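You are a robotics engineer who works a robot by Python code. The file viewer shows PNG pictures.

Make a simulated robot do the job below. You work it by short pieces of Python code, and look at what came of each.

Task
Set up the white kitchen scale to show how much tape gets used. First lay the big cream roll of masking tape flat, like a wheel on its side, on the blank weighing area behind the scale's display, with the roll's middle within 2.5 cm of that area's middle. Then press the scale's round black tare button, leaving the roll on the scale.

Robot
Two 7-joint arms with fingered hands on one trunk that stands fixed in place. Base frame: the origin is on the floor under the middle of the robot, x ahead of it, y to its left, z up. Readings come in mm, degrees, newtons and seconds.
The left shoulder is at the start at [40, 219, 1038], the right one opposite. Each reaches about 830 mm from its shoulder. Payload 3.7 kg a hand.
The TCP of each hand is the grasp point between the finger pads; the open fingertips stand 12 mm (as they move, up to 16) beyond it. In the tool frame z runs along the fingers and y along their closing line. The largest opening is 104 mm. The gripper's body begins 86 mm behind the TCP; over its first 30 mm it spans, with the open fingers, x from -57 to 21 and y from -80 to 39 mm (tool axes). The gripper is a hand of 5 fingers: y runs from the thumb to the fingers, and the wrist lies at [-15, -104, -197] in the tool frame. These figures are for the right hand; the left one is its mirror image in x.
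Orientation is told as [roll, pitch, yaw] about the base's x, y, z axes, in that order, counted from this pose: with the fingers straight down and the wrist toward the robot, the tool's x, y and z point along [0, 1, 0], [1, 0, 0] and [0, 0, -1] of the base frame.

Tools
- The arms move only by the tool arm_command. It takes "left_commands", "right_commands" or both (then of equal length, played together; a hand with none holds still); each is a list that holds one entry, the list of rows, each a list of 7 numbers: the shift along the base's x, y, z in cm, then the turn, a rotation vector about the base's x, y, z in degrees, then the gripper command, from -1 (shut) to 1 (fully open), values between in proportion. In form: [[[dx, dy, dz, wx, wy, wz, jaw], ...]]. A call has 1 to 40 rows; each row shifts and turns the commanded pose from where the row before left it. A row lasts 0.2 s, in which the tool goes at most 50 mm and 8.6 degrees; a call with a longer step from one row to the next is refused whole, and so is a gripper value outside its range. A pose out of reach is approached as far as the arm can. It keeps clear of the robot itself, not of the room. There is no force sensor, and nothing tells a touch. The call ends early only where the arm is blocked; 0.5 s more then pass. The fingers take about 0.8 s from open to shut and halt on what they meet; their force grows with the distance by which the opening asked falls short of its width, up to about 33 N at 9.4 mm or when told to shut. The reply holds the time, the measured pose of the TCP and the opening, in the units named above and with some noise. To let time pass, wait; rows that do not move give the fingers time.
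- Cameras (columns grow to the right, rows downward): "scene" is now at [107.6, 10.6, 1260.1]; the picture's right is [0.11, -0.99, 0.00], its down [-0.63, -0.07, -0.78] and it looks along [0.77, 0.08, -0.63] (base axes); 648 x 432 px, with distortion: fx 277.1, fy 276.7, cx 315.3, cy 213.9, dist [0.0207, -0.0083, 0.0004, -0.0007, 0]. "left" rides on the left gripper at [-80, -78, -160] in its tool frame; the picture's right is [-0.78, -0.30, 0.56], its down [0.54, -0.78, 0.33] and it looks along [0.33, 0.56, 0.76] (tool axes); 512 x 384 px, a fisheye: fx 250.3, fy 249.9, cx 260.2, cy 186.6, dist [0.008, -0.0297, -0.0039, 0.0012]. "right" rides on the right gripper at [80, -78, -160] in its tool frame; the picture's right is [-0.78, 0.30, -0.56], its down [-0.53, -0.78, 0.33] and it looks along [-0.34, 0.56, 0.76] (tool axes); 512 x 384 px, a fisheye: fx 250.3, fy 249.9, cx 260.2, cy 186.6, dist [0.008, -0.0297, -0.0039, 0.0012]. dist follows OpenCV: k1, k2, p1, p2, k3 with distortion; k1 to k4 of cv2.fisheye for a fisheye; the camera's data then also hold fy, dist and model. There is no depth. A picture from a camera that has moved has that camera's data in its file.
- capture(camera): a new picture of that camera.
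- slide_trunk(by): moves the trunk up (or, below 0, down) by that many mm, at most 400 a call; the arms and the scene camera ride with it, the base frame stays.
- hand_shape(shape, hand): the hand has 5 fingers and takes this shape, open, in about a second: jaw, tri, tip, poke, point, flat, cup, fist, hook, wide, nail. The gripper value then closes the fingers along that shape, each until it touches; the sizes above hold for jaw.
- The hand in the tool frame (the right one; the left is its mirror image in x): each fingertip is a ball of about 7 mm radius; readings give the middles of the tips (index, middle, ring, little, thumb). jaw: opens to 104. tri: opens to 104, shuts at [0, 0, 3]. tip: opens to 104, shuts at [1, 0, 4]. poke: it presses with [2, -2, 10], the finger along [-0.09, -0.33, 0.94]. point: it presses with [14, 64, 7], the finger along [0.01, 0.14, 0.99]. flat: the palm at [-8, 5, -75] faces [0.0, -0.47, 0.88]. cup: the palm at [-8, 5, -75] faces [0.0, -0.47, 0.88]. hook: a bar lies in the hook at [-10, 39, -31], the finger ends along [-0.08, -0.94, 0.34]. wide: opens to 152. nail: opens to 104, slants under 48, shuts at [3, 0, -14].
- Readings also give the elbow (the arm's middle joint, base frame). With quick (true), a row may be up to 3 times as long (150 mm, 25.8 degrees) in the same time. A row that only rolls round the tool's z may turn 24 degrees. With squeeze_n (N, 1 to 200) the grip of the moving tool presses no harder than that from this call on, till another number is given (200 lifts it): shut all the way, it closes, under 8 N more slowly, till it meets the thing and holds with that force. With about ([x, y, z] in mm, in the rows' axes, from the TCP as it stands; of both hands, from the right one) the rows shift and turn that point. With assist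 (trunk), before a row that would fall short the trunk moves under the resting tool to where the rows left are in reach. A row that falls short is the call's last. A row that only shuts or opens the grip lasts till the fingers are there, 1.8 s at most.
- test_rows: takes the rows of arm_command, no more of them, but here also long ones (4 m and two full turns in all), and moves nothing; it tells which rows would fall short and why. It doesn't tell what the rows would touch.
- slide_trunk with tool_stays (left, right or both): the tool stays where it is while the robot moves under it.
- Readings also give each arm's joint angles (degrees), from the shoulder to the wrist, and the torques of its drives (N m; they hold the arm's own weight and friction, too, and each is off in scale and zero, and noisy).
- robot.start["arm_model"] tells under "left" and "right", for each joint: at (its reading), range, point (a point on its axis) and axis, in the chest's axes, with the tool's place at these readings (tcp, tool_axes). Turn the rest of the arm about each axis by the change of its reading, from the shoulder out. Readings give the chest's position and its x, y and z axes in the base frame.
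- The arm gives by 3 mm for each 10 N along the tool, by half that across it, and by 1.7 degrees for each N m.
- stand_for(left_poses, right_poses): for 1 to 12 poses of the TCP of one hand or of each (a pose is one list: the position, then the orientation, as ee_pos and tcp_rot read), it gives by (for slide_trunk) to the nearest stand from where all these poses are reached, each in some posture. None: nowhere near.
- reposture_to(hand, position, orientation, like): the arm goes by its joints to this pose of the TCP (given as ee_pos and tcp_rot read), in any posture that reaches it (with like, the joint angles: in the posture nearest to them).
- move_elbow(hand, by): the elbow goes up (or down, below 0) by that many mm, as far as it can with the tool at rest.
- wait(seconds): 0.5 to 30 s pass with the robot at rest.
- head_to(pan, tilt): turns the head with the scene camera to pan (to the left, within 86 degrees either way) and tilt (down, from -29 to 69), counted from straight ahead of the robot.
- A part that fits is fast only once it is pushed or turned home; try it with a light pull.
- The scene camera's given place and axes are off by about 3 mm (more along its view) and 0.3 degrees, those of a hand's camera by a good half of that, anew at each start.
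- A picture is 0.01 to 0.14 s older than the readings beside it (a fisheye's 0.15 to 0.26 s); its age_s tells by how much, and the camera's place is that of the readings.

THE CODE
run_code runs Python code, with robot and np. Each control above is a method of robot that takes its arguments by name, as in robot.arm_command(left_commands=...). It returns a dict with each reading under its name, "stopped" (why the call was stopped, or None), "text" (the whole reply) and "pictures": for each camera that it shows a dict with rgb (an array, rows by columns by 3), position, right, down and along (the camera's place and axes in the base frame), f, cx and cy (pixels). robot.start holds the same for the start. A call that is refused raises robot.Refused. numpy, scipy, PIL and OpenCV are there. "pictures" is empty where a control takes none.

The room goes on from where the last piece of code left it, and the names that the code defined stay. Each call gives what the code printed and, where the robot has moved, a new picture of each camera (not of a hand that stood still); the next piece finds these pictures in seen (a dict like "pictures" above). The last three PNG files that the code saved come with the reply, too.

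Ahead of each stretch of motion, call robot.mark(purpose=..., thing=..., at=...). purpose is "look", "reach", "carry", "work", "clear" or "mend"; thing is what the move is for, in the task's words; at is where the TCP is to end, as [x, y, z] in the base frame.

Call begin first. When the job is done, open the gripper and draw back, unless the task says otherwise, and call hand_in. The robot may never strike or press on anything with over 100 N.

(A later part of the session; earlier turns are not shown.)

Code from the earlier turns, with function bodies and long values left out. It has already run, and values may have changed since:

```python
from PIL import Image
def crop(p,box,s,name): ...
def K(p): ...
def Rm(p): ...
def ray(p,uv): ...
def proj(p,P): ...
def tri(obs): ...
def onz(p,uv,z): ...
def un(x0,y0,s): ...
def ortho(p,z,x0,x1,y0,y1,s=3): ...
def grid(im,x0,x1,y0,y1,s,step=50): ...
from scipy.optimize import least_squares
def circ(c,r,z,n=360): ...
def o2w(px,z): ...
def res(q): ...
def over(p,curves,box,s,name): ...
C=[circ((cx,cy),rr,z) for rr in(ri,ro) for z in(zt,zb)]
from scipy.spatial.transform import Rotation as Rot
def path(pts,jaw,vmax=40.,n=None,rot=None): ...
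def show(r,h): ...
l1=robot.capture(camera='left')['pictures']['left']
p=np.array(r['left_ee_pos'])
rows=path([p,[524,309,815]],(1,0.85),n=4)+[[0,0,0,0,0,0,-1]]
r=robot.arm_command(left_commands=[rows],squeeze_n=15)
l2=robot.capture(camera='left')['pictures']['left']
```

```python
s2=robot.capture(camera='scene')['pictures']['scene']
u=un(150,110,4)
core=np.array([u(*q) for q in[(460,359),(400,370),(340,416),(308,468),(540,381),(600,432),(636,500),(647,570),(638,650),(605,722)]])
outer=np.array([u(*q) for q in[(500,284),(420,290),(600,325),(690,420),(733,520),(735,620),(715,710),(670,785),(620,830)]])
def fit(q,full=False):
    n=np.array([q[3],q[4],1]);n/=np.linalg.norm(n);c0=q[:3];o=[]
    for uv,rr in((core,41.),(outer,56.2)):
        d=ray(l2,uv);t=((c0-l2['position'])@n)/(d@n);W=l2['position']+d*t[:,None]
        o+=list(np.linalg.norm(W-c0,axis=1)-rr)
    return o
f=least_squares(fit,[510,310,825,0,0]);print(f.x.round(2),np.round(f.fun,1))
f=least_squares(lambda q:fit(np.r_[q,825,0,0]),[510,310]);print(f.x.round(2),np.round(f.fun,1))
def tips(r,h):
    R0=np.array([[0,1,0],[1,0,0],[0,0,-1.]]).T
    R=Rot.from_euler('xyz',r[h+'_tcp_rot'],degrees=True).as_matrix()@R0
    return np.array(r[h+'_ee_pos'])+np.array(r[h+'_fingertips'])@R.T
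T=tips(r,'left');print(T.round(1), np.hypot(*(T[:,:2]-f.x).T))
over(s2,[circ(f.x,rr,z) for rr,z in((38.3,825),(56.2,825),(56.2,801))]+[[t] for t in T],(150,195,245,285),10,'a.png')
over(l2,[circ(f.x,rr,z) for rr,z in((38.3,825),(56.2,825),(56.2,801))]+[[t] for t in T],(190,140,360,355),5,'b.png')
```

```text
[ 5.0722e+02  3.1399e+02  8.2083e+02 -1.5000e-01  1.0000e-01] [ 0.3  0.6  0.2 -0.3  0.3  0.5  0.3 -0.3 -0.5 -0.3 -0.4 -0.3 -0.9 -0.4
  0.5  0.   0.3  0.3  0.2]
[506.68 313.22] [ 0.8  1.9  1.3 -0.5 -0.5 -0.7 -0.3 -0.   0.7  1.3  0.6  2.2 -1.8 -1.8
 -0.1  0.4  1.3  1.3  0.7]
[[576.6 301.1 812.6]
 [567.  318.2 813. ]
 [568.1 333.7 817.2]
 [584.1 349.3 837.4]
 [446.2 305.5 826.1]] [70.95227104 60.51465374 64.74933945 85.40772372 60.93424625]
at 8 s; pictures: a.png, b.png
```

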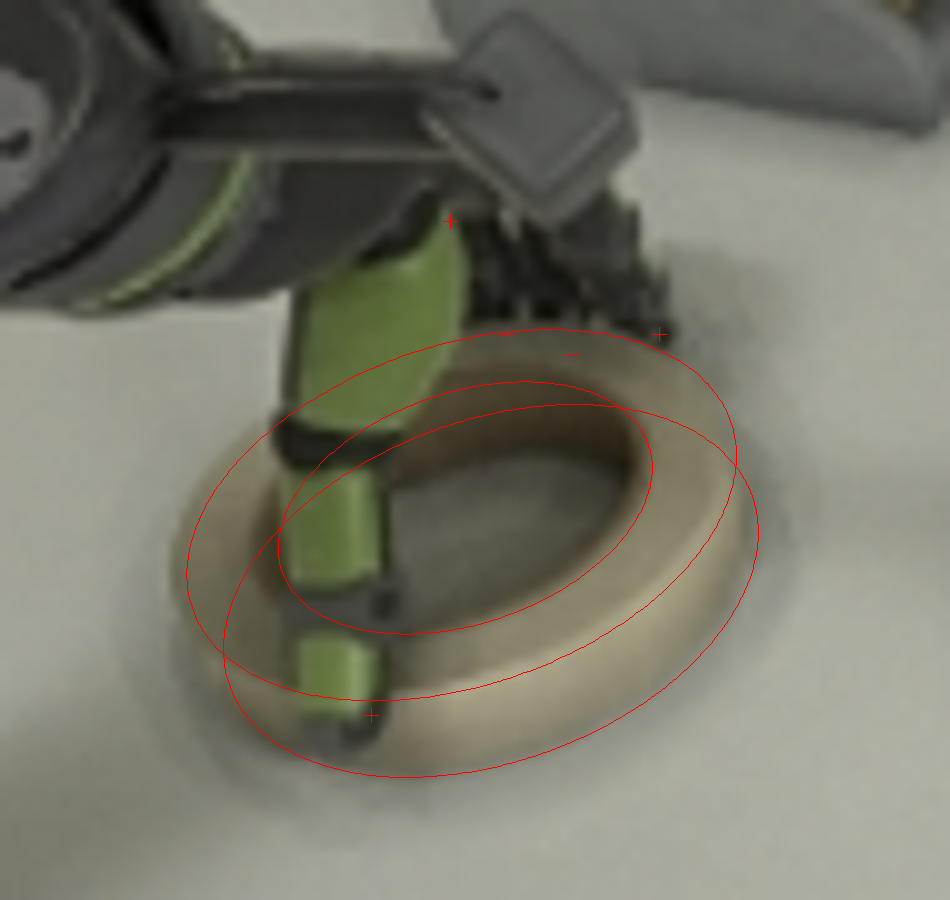

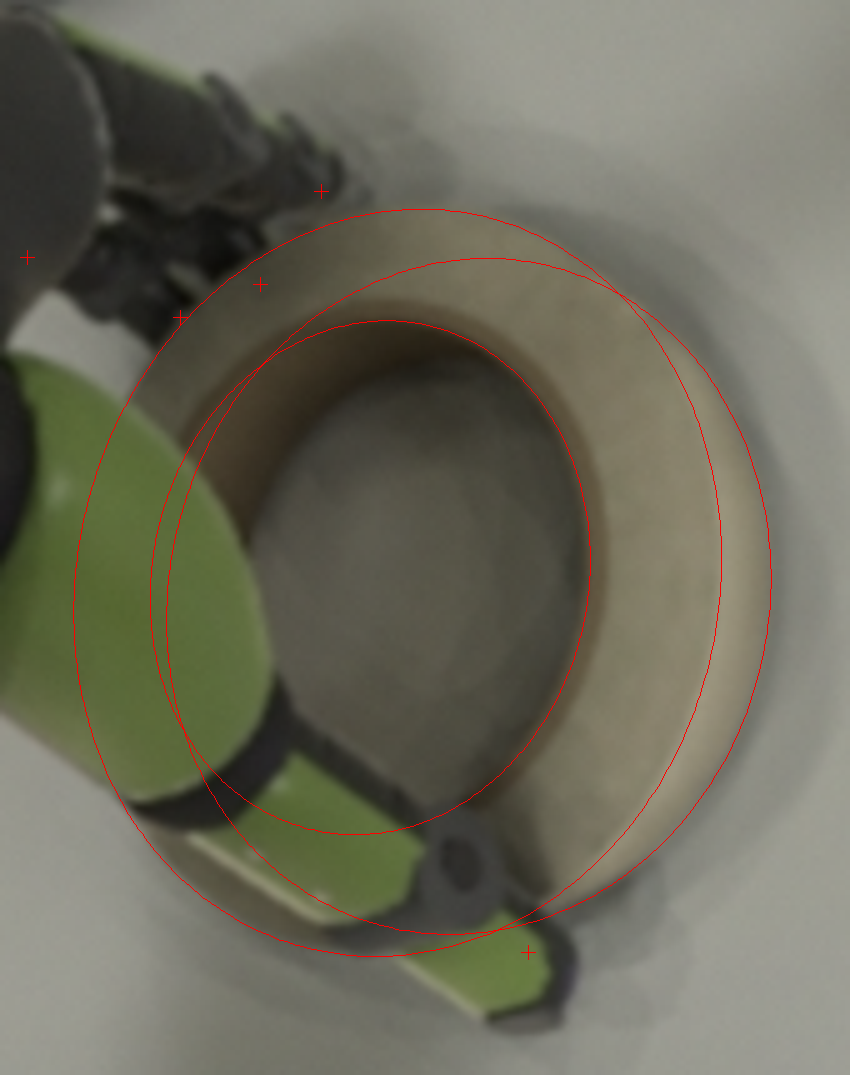

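```python
robot.mark(purpose='mend',thing='big cream roll of masking tape',at=[554,310,815])
rows=[[0,0,0,0,0,0,0.9],[0,0,1.2,0,0,0,0.9],[0.5,0.05,1.5,0,0,0,0.6],[1.2,0.1,0.5,0,0,0,0.1],[1.0,0.05,0,0,0,0,-0.3],[0.3,0,0,0,0,0,-0.3]]
r=robot.arm_command(left_commands=[rows]);show(r,'left')
l3=robot.capture(camera='left')['pictures']['left']
T=tips(r,'left');print(T.round(1))
over(l3,[circ(f.x,rr,z) for rr,z in((38.3,825),(56.2,825),(56.2,801))]+[[t] for t in T],(190,160,380,384),5,'b.png')
```

```text
None
10.1
('ee_pos', [553.9, 308.4, 845.9])
('tcp_rot', [-0.1, 0.1, -0.1])
('width', 73.7)
('fingertips', [[-6.2, 36.6, 4.1], [11.2, 37.5, 3.8], [27.2, 37.4, -0.1], [43.4, 46.6, -14.6], [-0.2, -51.7, 3.2]])
('joint angles', [58.8, 55.1, -45.4, 100.7, 54.4, -79.8, 34.1])
('joint torques', [11.55, 5.87, 6.41, 2.18, -0.64, 0.49, 0.0])
[[590.5 302.1 841.7]
 [591.4 319.5 842. ]
 [591.3 335.5 845.9]
 [600.6 351.7 860.3]
 [502.2 308.3 842.8]]
at 10 s; pictures: scene, left, b.png
```

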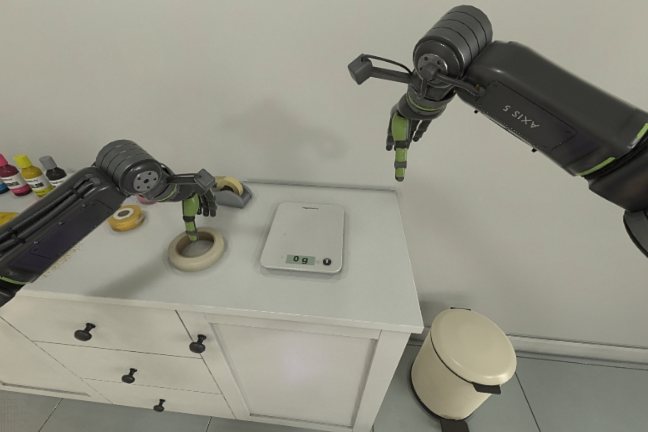

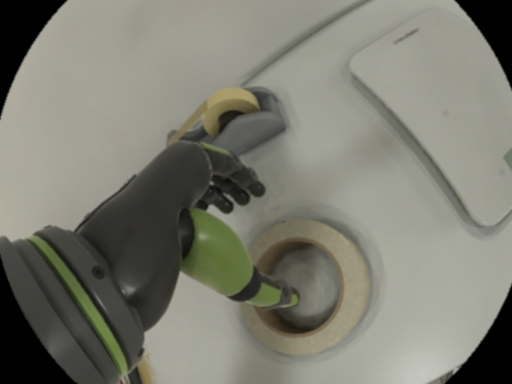

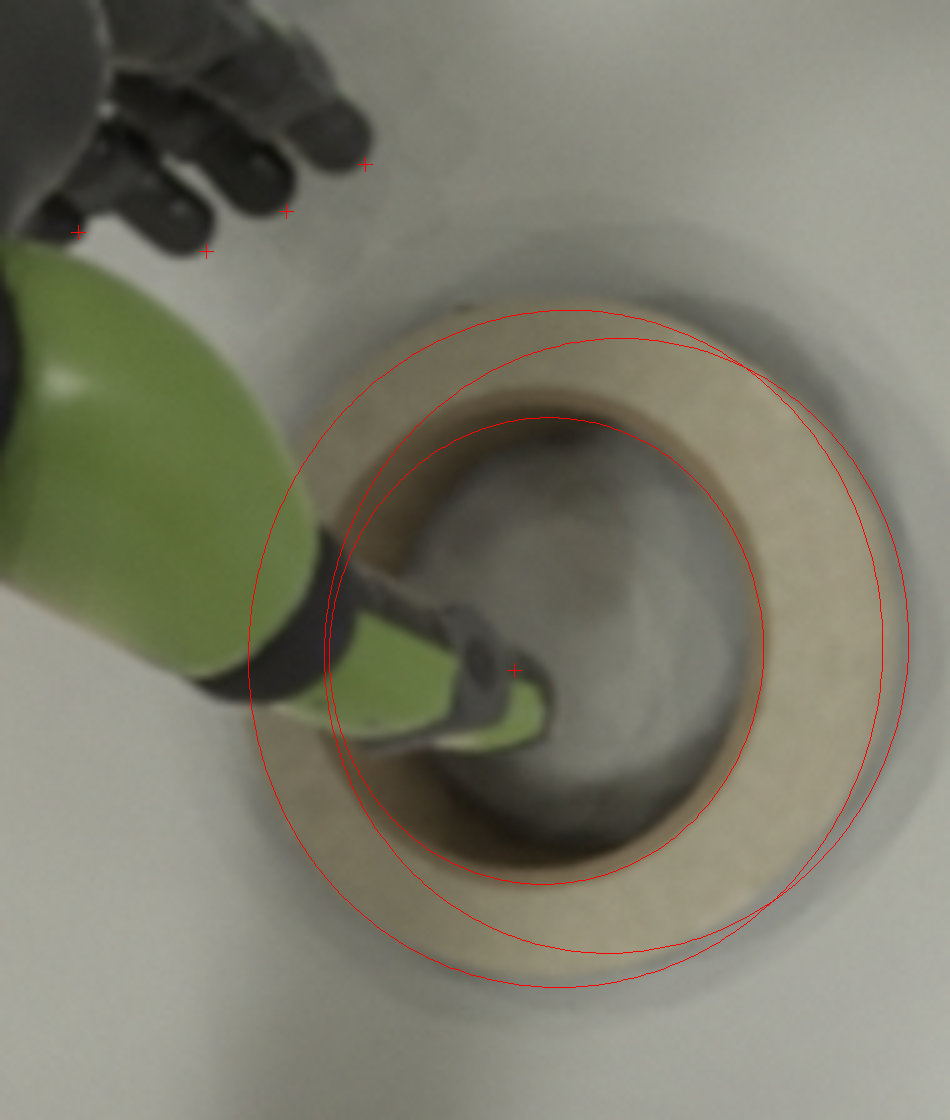

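```python
q=robot.capture(camera='left');print(q['text']);l3b=q['pictures']['left']
u=un(190,160,5)
core=np.array([u(*q) for q in[(545,385),(450,405),(370,470),(650,410),(730,490),(768,620),(745,750),(670,845),(540,884),(420,850)]])
W=onz(l3,core,825)
g=least_squares(lambda q:np.hypot(W[:,0]-q[0],W[:,1]-q[1])-q[2],[508,312,41]);print(g.x,g.fun.round(1))
Image.fromarray(l3b['rgb']).resize((1024,768),Image.BICUBIC).save('a.png')
```

```text
taken
[509.6917794  313.57215812  41.23205316] [-0.1  0.2 -0.1  0.4 -0.2 -0.6  0.   0.7 -0.1 -0.2]
at 10 s; pictures: a.png
```

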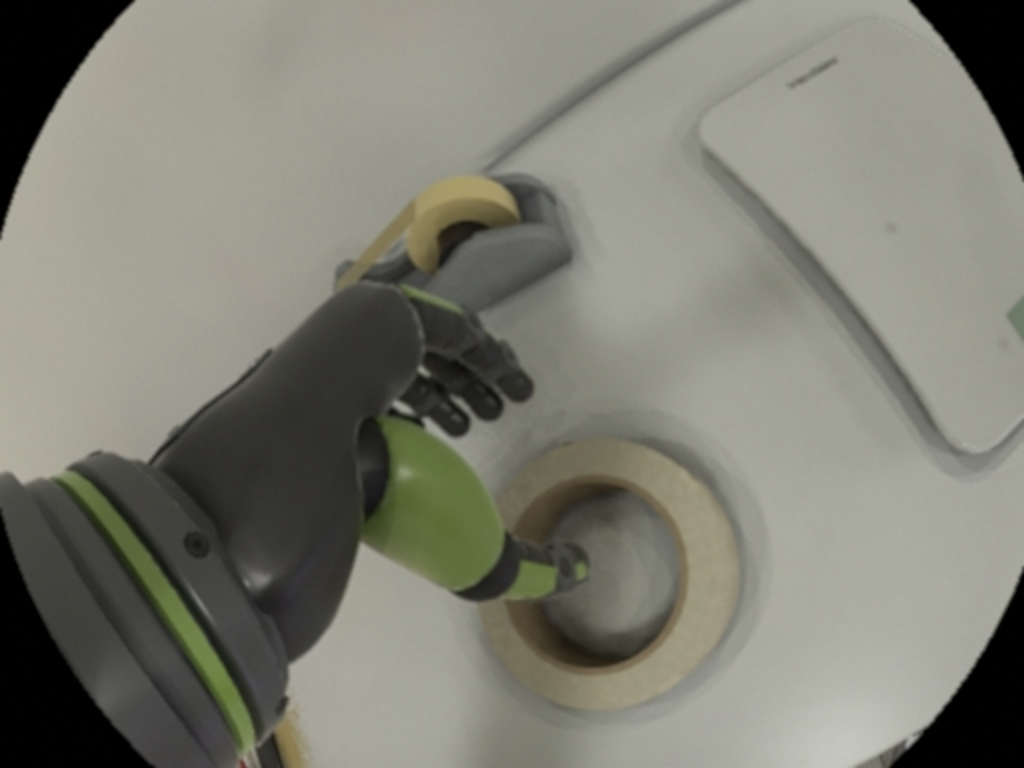

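```python
p=np.array(r['left_ee_pos'])
robot.mark(purpose='reach',thing='big cream roll of masking tape',at=[557,310,816])
rows=path([p,[557,310,835],[557,310,816]],(-0.35,-0.55),n=4)+[[0,0,0,0,0,0,-0.55],[0,0,0,0,0,0,-1]]
r=robot.arm_command(left_commands=[rows],squeeze_n=25);show(r,'left')
l4=robot.capture(camera='left')['pictures']['left']
T=tips(r,'left');print(T.round(1))
over(l4,[circ(g.x[:2],rr,z) for rr,z in((41.2,825),(56.2,825),(56.2,801))]+[[t] for t in T],(190,160,380,384),5,'b.png')
```

```text
None
13.0
('ee_pos', [556.7, 311.2, 817.7])
('tcp_rot', [-0.1, 0.1, 0.0])
('width', 10.4)
('fingertips', [[-6.0, 12.6, 3.8], [10.5, 12.5, 4.0], [27.0, 8.0, -0.2], [42.5, 10.4, -11.7], [-1.0, -12.5, 3.4]])
('joint angles', [55.4, 55.0, -46.1, 99.8, 52.3, -75.8, 34.3])
('joint torques', [11.11, 6.02, 5.95, 2.07, -0.64, 0.48, 0.02])
[[569.3 305.2 813.9]
 [569.2 321.7 813.7]
 [564.7 338.2 817.8]
 [567.1 353.7 829.3]
 [544.2 310.2 814.3]]
at 13 s; pictures: scene, left, b.png
```

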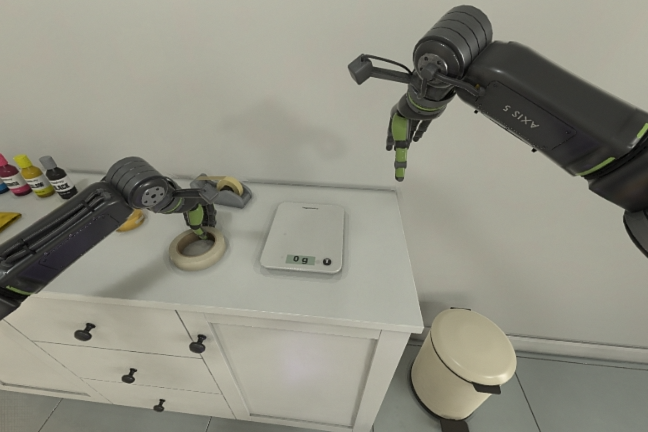

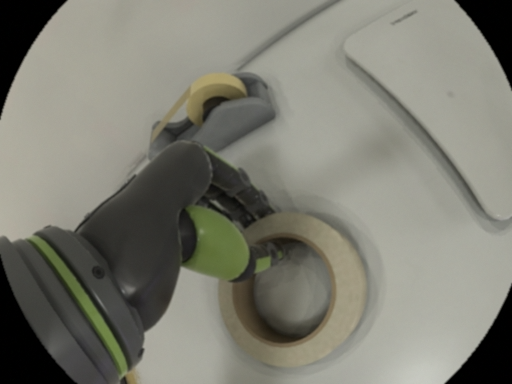

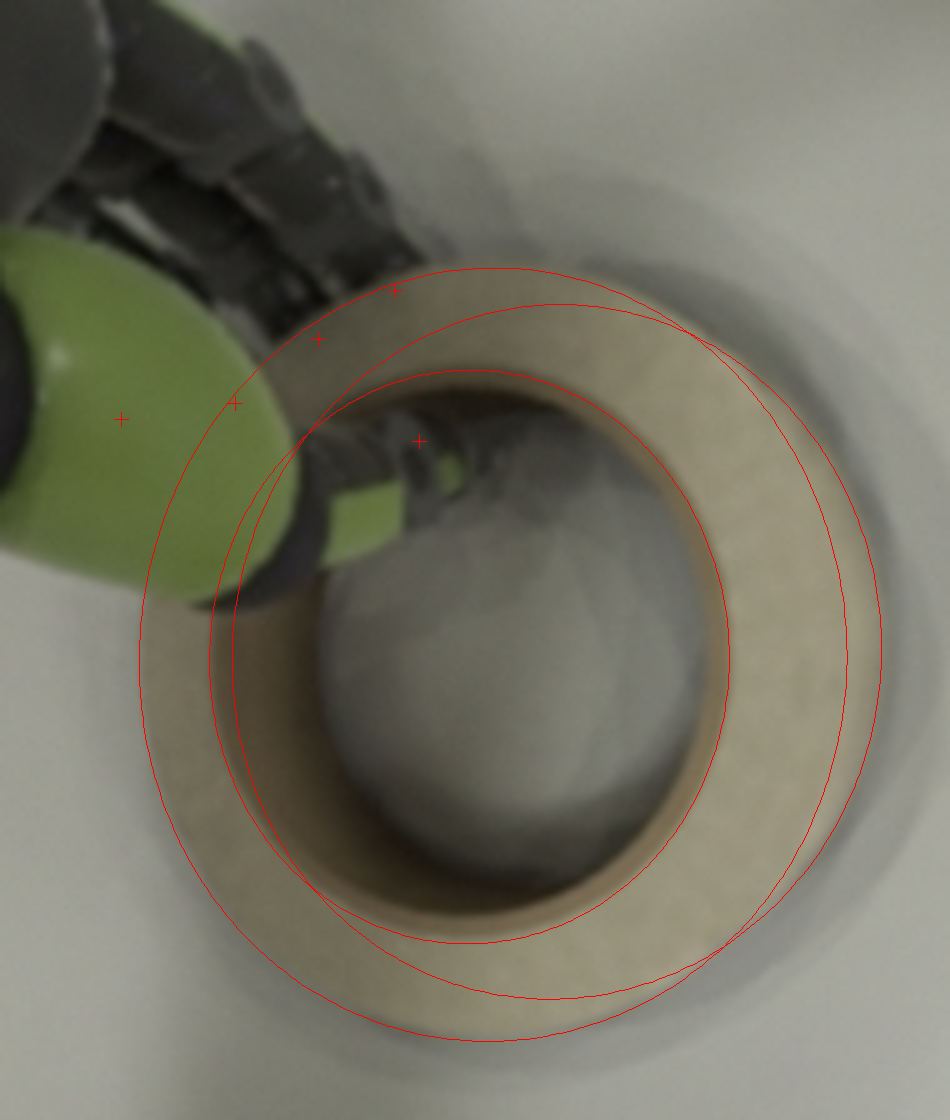

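```python
p=np.array(r['left_ee_pos']);pg=p.copy()
robot.mark(purpose='carry',thing='big cream roll of masking tape',at=[640,81,838])
r=robot.arm_command(left_commands=[path([p,p+[0,0,35],p+[5,-15,55]],-1,n=5)]);show(r,'left')
l5=robot.capture(camera='left')['pictures']['left'];s5=robot.capture(camera='scene')['pictures']['scene']
d=np.array(r['left_ee_pos'])-pg
CC=[circ(g.x[:2],rr,z)+d for rr,z in((41.2,825),(56.2,825),(56.2,801))]
over(l5,CC,(190,160,380,384),5,'b.png');over(s5,CC,(140,160,260,280),8,'a.png')
```

```text
None
14.5
('ee_pos', [561.6, 295.9, 873.4])
('tcp_rot', [-0.1, 0.1, 0.0])
('width', 8.1)
('fingertips', [[-4.4, 12.8, 4.0], [10.5, 12.5, 4.0], [27.8, 6.1, -1.0], [42.9, 9.6, -12.0], [-2.7, -12.2, 3.3]])
('joint angles', [63.8, 52.4, -46.4, 99.3, 55.0, -83.5, 34.6])
('joint torques', [11.93, 3.49, 6.28, 2.19, -0.6, 0.51, -0.01])
at 14 s; pictures: scene, left, b.png, a.png
```

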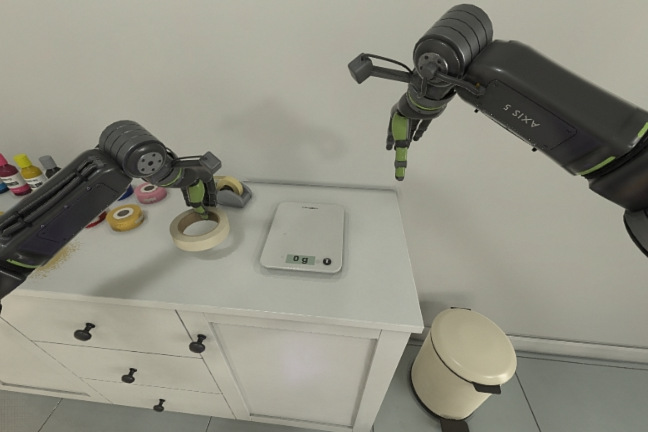

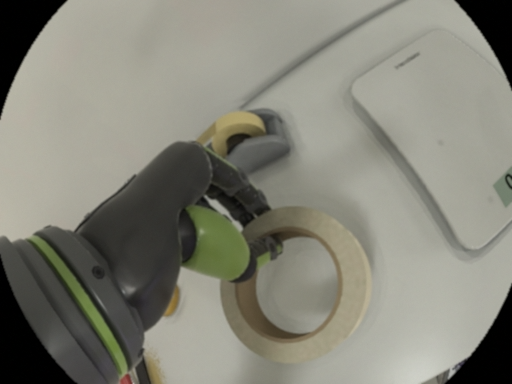

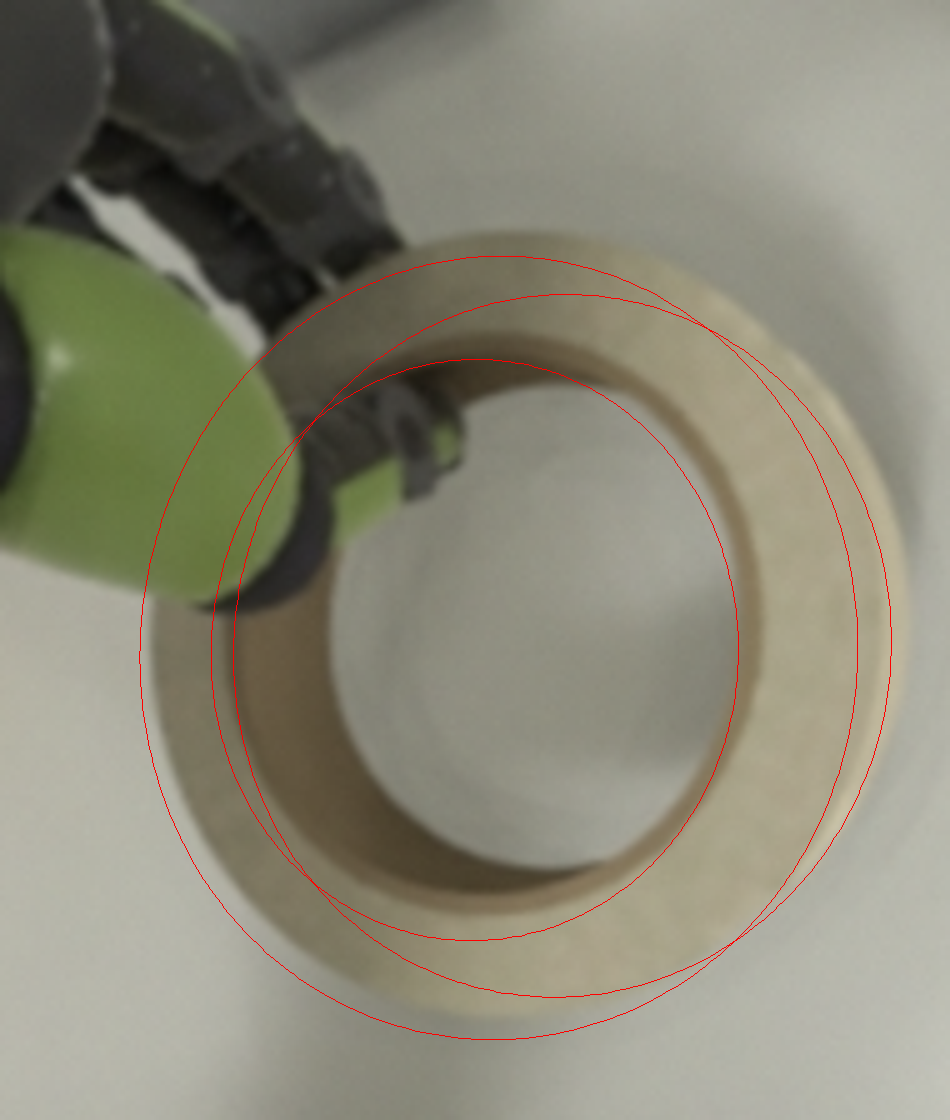

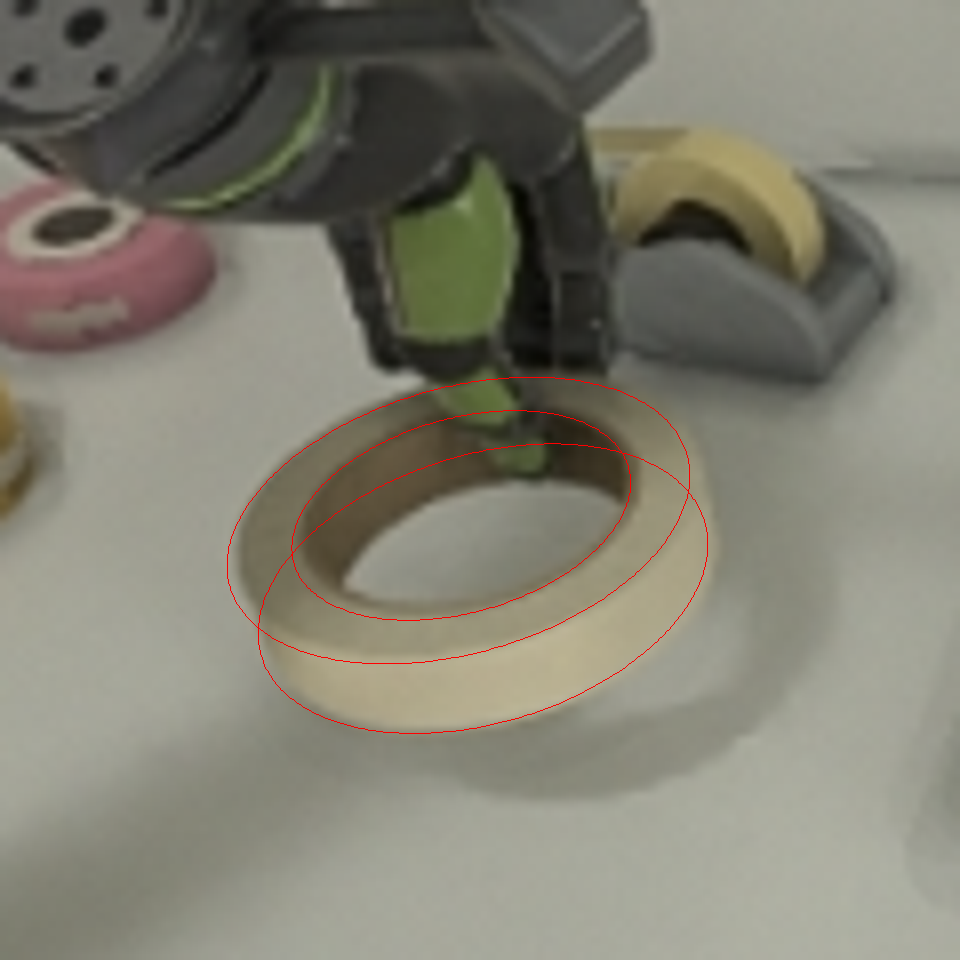

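```python
u=un(190,160,5)
core=np.array([u(*q) for q in[(500,333),(420,345),(600,355),(690,420),(748,520),(763,620),(745,730),(690,825),(590,895),(480,915),(380,892)]])
outer=np.array([u(*q) for q in[(520,231),(420,245),(330,290),(620,248),(153,650),(175,770),(240,885),(350,978),(480,1017)]])
def fitroll(p,core,outer,c0):
    def fn(q):
        n=np.array([q[3],q[4],1]);n/=np.linalg.norm(n);c0=q[:3];o=[]
        for uv,rr in((core,41.2),(outer,56.2)):
            d=ray(p,uv);t=((c0-p['position'])@n)/(d@n);W=p['position']+d*t[:,None]
            o+=list(np.linalg.norm(W-c0,axis=1)-rr)
        return o
    return least_squares(fn,np.r_[c0,0,0])
ff=fitroll(l5,core,outer,[514,296,881]);print(ff.x.round(3),ff.fun.round(1))
p=np.array(r['left_ee_pos']);off=ff.x[:3]-p;print(off)
tgt=np.array([594,83.])-off[:2];print(tgt)
rows=path([p,[590,200,885],[tgt[0],tgt[1],885],[tgt[0],tgt[1],856]],-1,vmax=35)
t=robot.test_rows(left_commands=[rows]);print(t['text'])
if abs(off[0]+47)<6 and abs(off[1])<8 and 'every row' in t['text']:
    robot.mark(purpose='carry',thing='big cream roll of masking tape',at=[float(tgt[0]),float(tgt[1]),838])
    r=robot.arm_command(left_commands=[rows]);show(r,'left')
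    l6=robot.capture(camera='left')['pictures']['left'];s6=robot.capture(camera='scene')['pictures']['scene'];r6=robot.capture(camera='right')['pictures']['right']
    c6=np.array(r['left_ee_pos'])+off;print(c6)
    CC=[circ(c6,rr,c6[2]-dz) for rr,dz in((41.2,0),(56.2,0),(56.2,24))]
    over(l6,CC,(190,160,380,384),5,'b.png');over(s6,CC,(245,160,365,280),8,'a.png');over(r6,CC,(0,100,170,320),5,'c.png')
```

```text
[ 5.16745e+02  2.94230e+02  8.79787e+02 -1.50000e-02 -1.70000e-02] [ 0.   0.1  0.   0.2  0.2 -0.1 -0.   0.1 -0.2 -0.2  0.1 -0.1  0.2  0.
 -0.4 -0.   0.  -0.2  0.1  0.3]
[-44.85547407  -1.67000925   6.38740203]
[638.85547407  84.67000925]
every row is in reach
left fingertips at the last pose, as now bent (base frame): [[651.0, 80.0, 851.0], [650.0, 96.0, 851.0], [644.0, 113.0, 856.0], [647.0, 128.0, 867.0], [626.0, 83.0, 852.0]]
None
17.8
('ee_pos', [637.7, 85.7, 854.7])
('tcp_rot', [-0.1, 0.0, 0.0])
('width', 8.1)
('fingertips', [[-4.4, 12.8, 4.0], [10.5, 12.5, 4.0], [28.2, 5.3, -0.3], [42.9, 9.6, -12.0], [1.2, -12.0, 3.7]])
('joint angles', [73.0, 17.6, -57.8, 76.1, 39.0, -85.1, 45.5])
('joint torques', [16.1, -0.35, 5.67, 3.16, -0.73, 0.54, -0.01])
[592.84452593  84.02999075 861.08740203]
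at 18 s; pictures: scene, left, b.png, a.png, c.png
```

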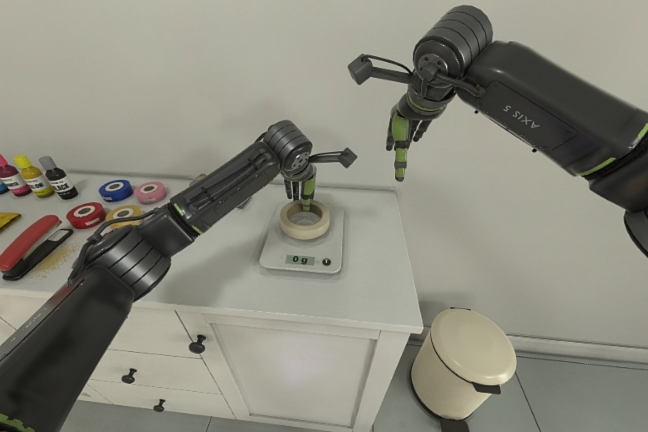

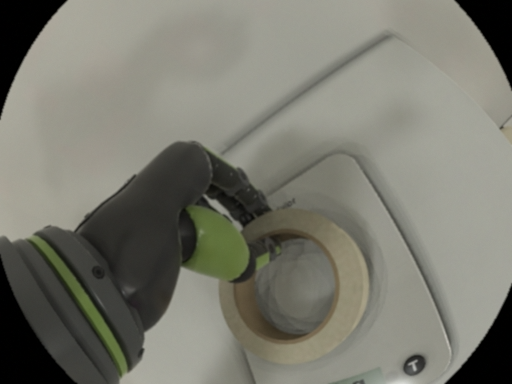

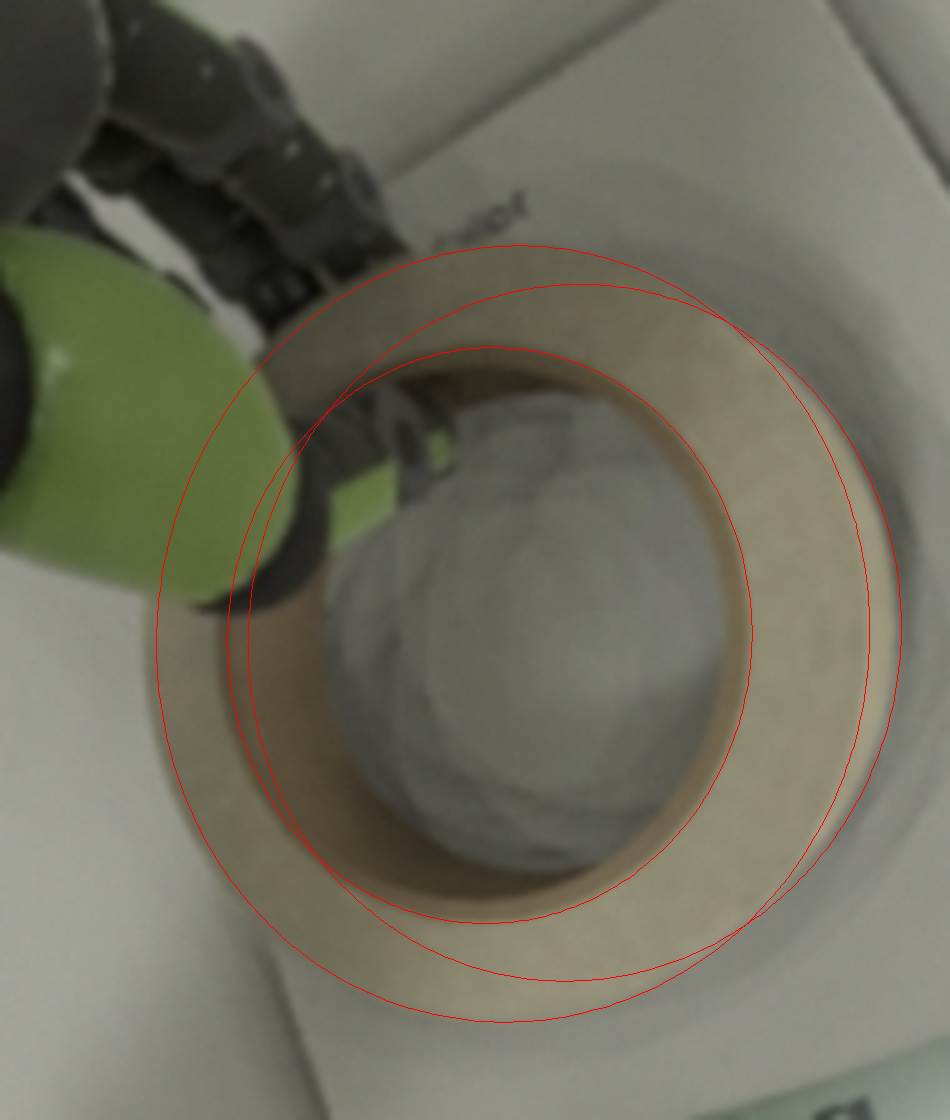

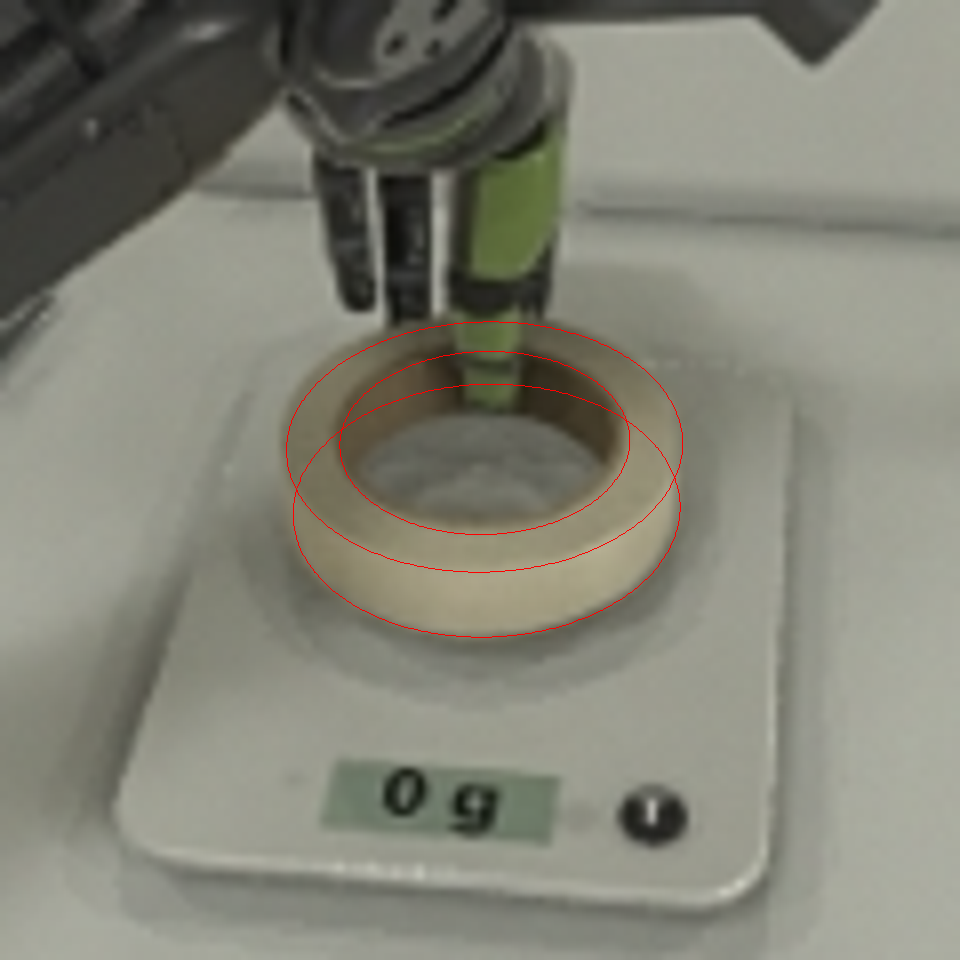

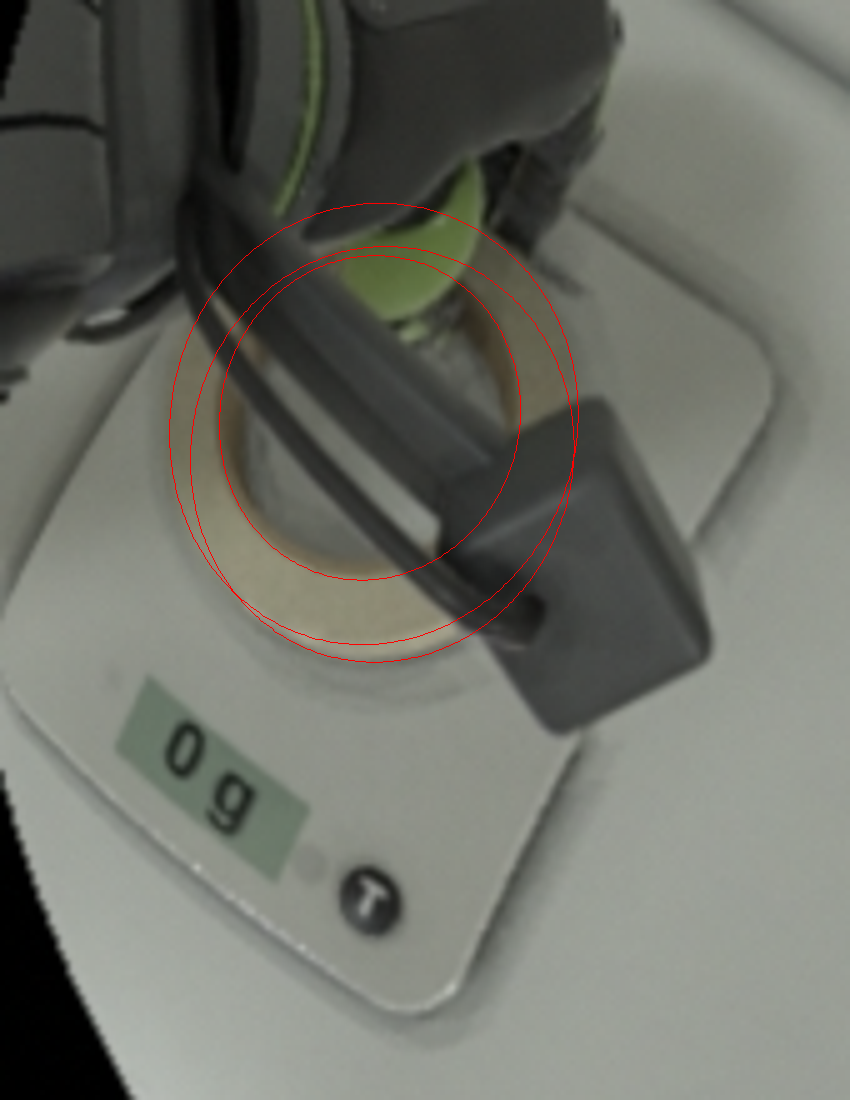

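```python
p=np.array(r['left_ee_pos'])
robot.mark(purpose='carry',thing='big cream roll of masking tape',at=[639,84,839])
r=robot.arm_command(left_commands=[[[0.05,-0.05,-0.6,0,0,0,-1],[0.05,-0.05,-0.55,0,0,0,-1],[0,0,-0.3,0,0,0,-1],[0,0,-0.15,0,0,0,-1]]]);show(r,'left')
l7=robot.capture(camera='left')['pictures']['left'];s7=robot.capture(camera='scene')['pictures']['scene'];r7=robot.capture(camera='right')['pictures']['right']
c7=np.array(r['left_ee_pos'])+off;print(c7)
CC=[circ(c7,rr,c7[2]-dz) for rr,dz in((41.2,0),(56.2,0),(56.2,24))]
over(s7,CC,(245,160,365,280),8,'a.png');over(r7,CC,(0,100,170,320),5,'c.png')
```

```text
None
19.0
('ee_pos', [640.6, 84.2, 838.5])
('tcp_rot', [-0.1, 0.1, 0.0])
('width', 8.2)
('fingertips', [[-7.5, 10.9, 3.6], [10.5, 12.5, 4.0], [27.4, 7.3, 0.3], [42.9, 9.6, -12.0], [0.8, -12.6, 2.1]])
('joint angles', [71.6, 17.4, -58.3, 75.5, 38.0, -83.5, 45.7])
('joint torques', [16.36, -1.0, 5.39, 2.97, -0.63, 0.38, 0.02])
[595.74452593  82.52999075 844.88740203]
at 19 s; pictures: scene, left, a.png, c.png
```

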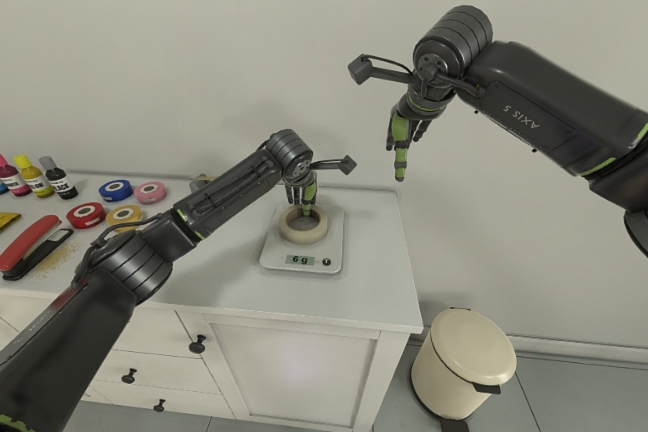

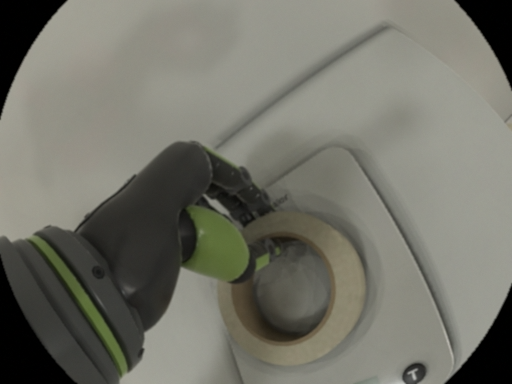

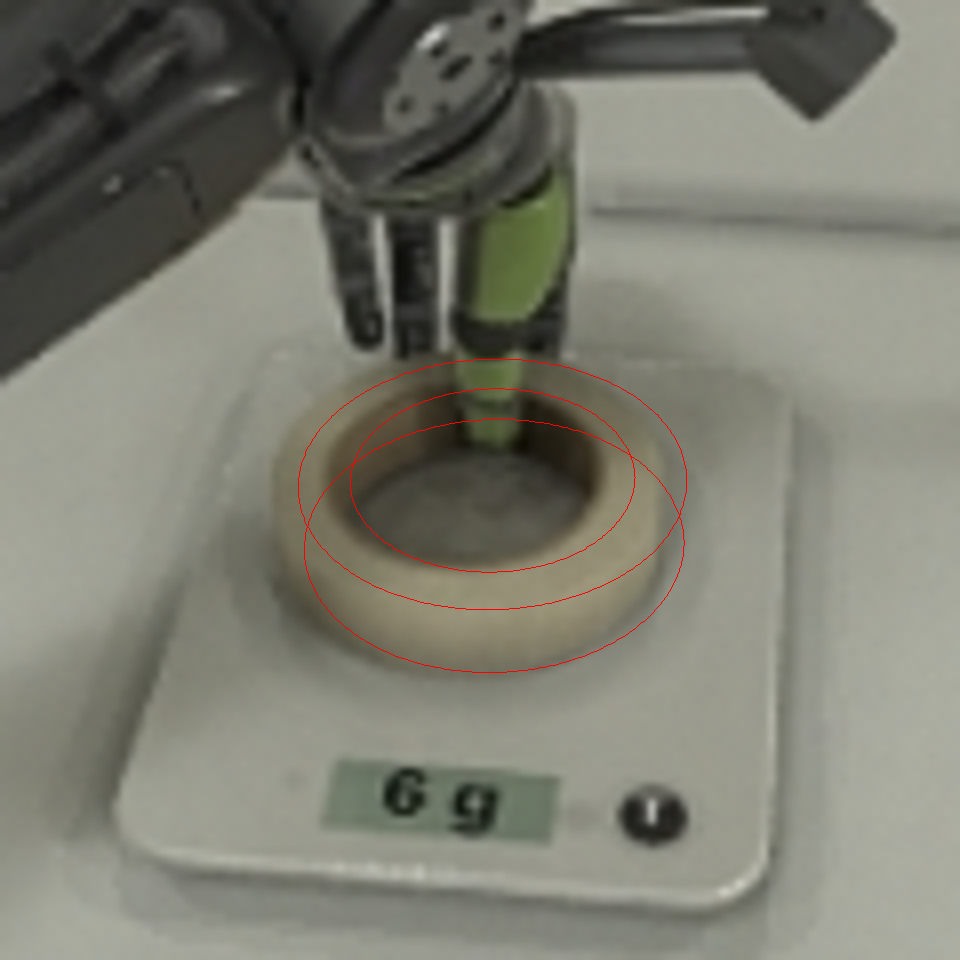

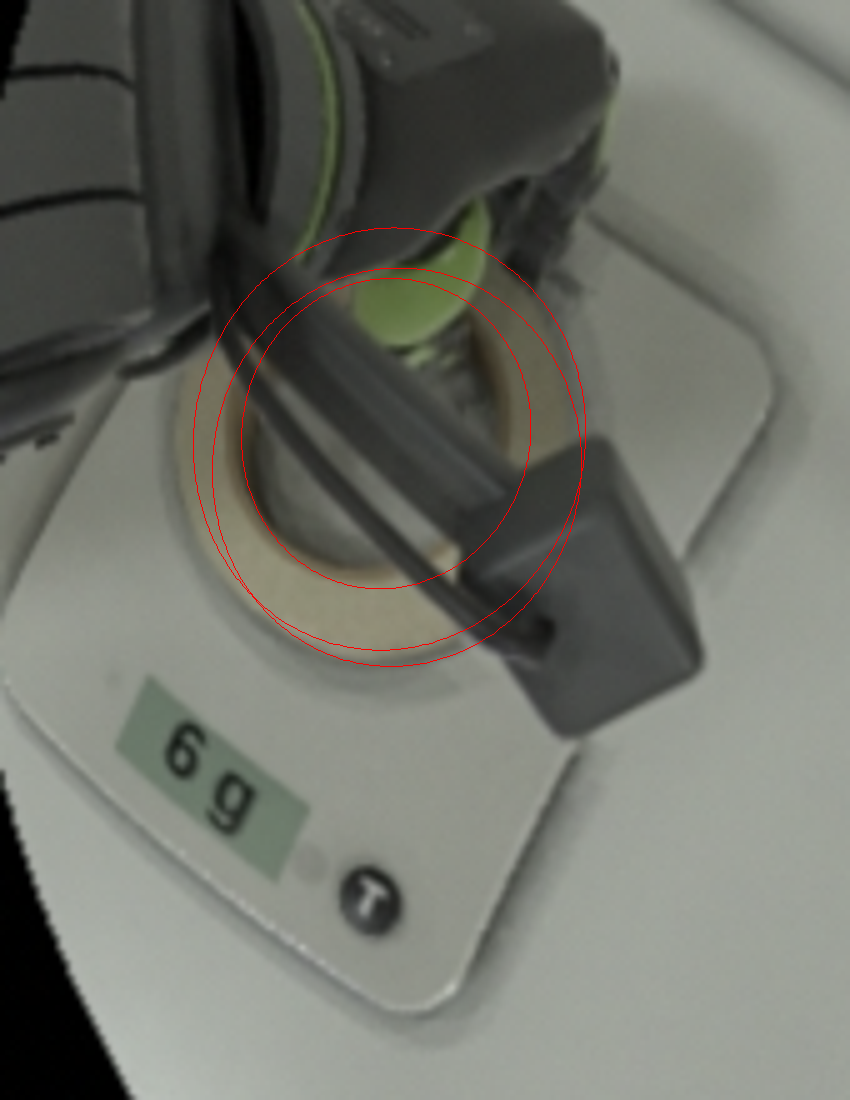

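```python
p=np.array(r['left_ee_pos'])
robot.mark(purpose='clear',thing='big cream roll of masking tape',at=[520,290,950])
rows=[[0,0,-0.08,0,0,0,-1],[0,0,0,0,0,0,-0.4],[0,0,0.6,0,0,0,-0.4],[0,0,1.5,0,0,0,-0.4],[0,0,2.2,0,0,0,-0.4]]
p1=p+[0,0,42.2]
pp=np.array([p1,[636,95,910],[622,122,928],[600,160,940],[574,203,947],[548,245,950],[528,276,950],[520,290,950]])
rows+=np.c_[np.diff(pp,axis=0)/10*0.97,np.zeros((7,3)),np.full(7,-0.4)].tolist()
print(np.linalg.norm(np.array(rows)[:,:3],axis=1).round(2))
r=robot.arm_command(left_commands=[rows]);show(r,'left')
l8=robot.capture(camera='left')['pictures']['left'];s8=robot.capture(camera='scene')['pictures']['scene'];r8=robot.capture(camera='right')['pictures']['right']
B=(440,720,-40,220)
Image.fromarray(np.hstack([grid(ortho(r8,845,*B,s=2.5),*B,2.5),grid(ortho(s8,845,*B,s=2.5),*B,2.5)])).save('a.png')
crop(l7,(385,345,445,384),14,'b.png');crop(l6,(385,340,445,384),14,'c.png')
```

```text
[0.08 0.   0.6  1.5  2.2  3.06 3.43 4.42 4.92 4.8  3.58 1.56]
None
23.5
('ee_pos', [521.8, 284.4, 949.0])
('tcp_rot', [-0.1, 0.1, 0.0])
('width', 45.6)
('fingertips', [[-7.5, 30.2, 3.7], [10.8, 29.7, 3.9], [26.4, 29.8, 1.0], [43.2, 32.8, -12.0], [-0.4, -31.0, 3.1]])
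('joint angles', [69.2, 52.4, -40.4, 106.4, 59.6, -96.8, 37.4])
('joint torques', [11.37, 2.61, 5.35, 1.15, -0.67, 0.42, 0.02])
at 24 s; pictures: scene, left, a.png, b.png, c.png
```

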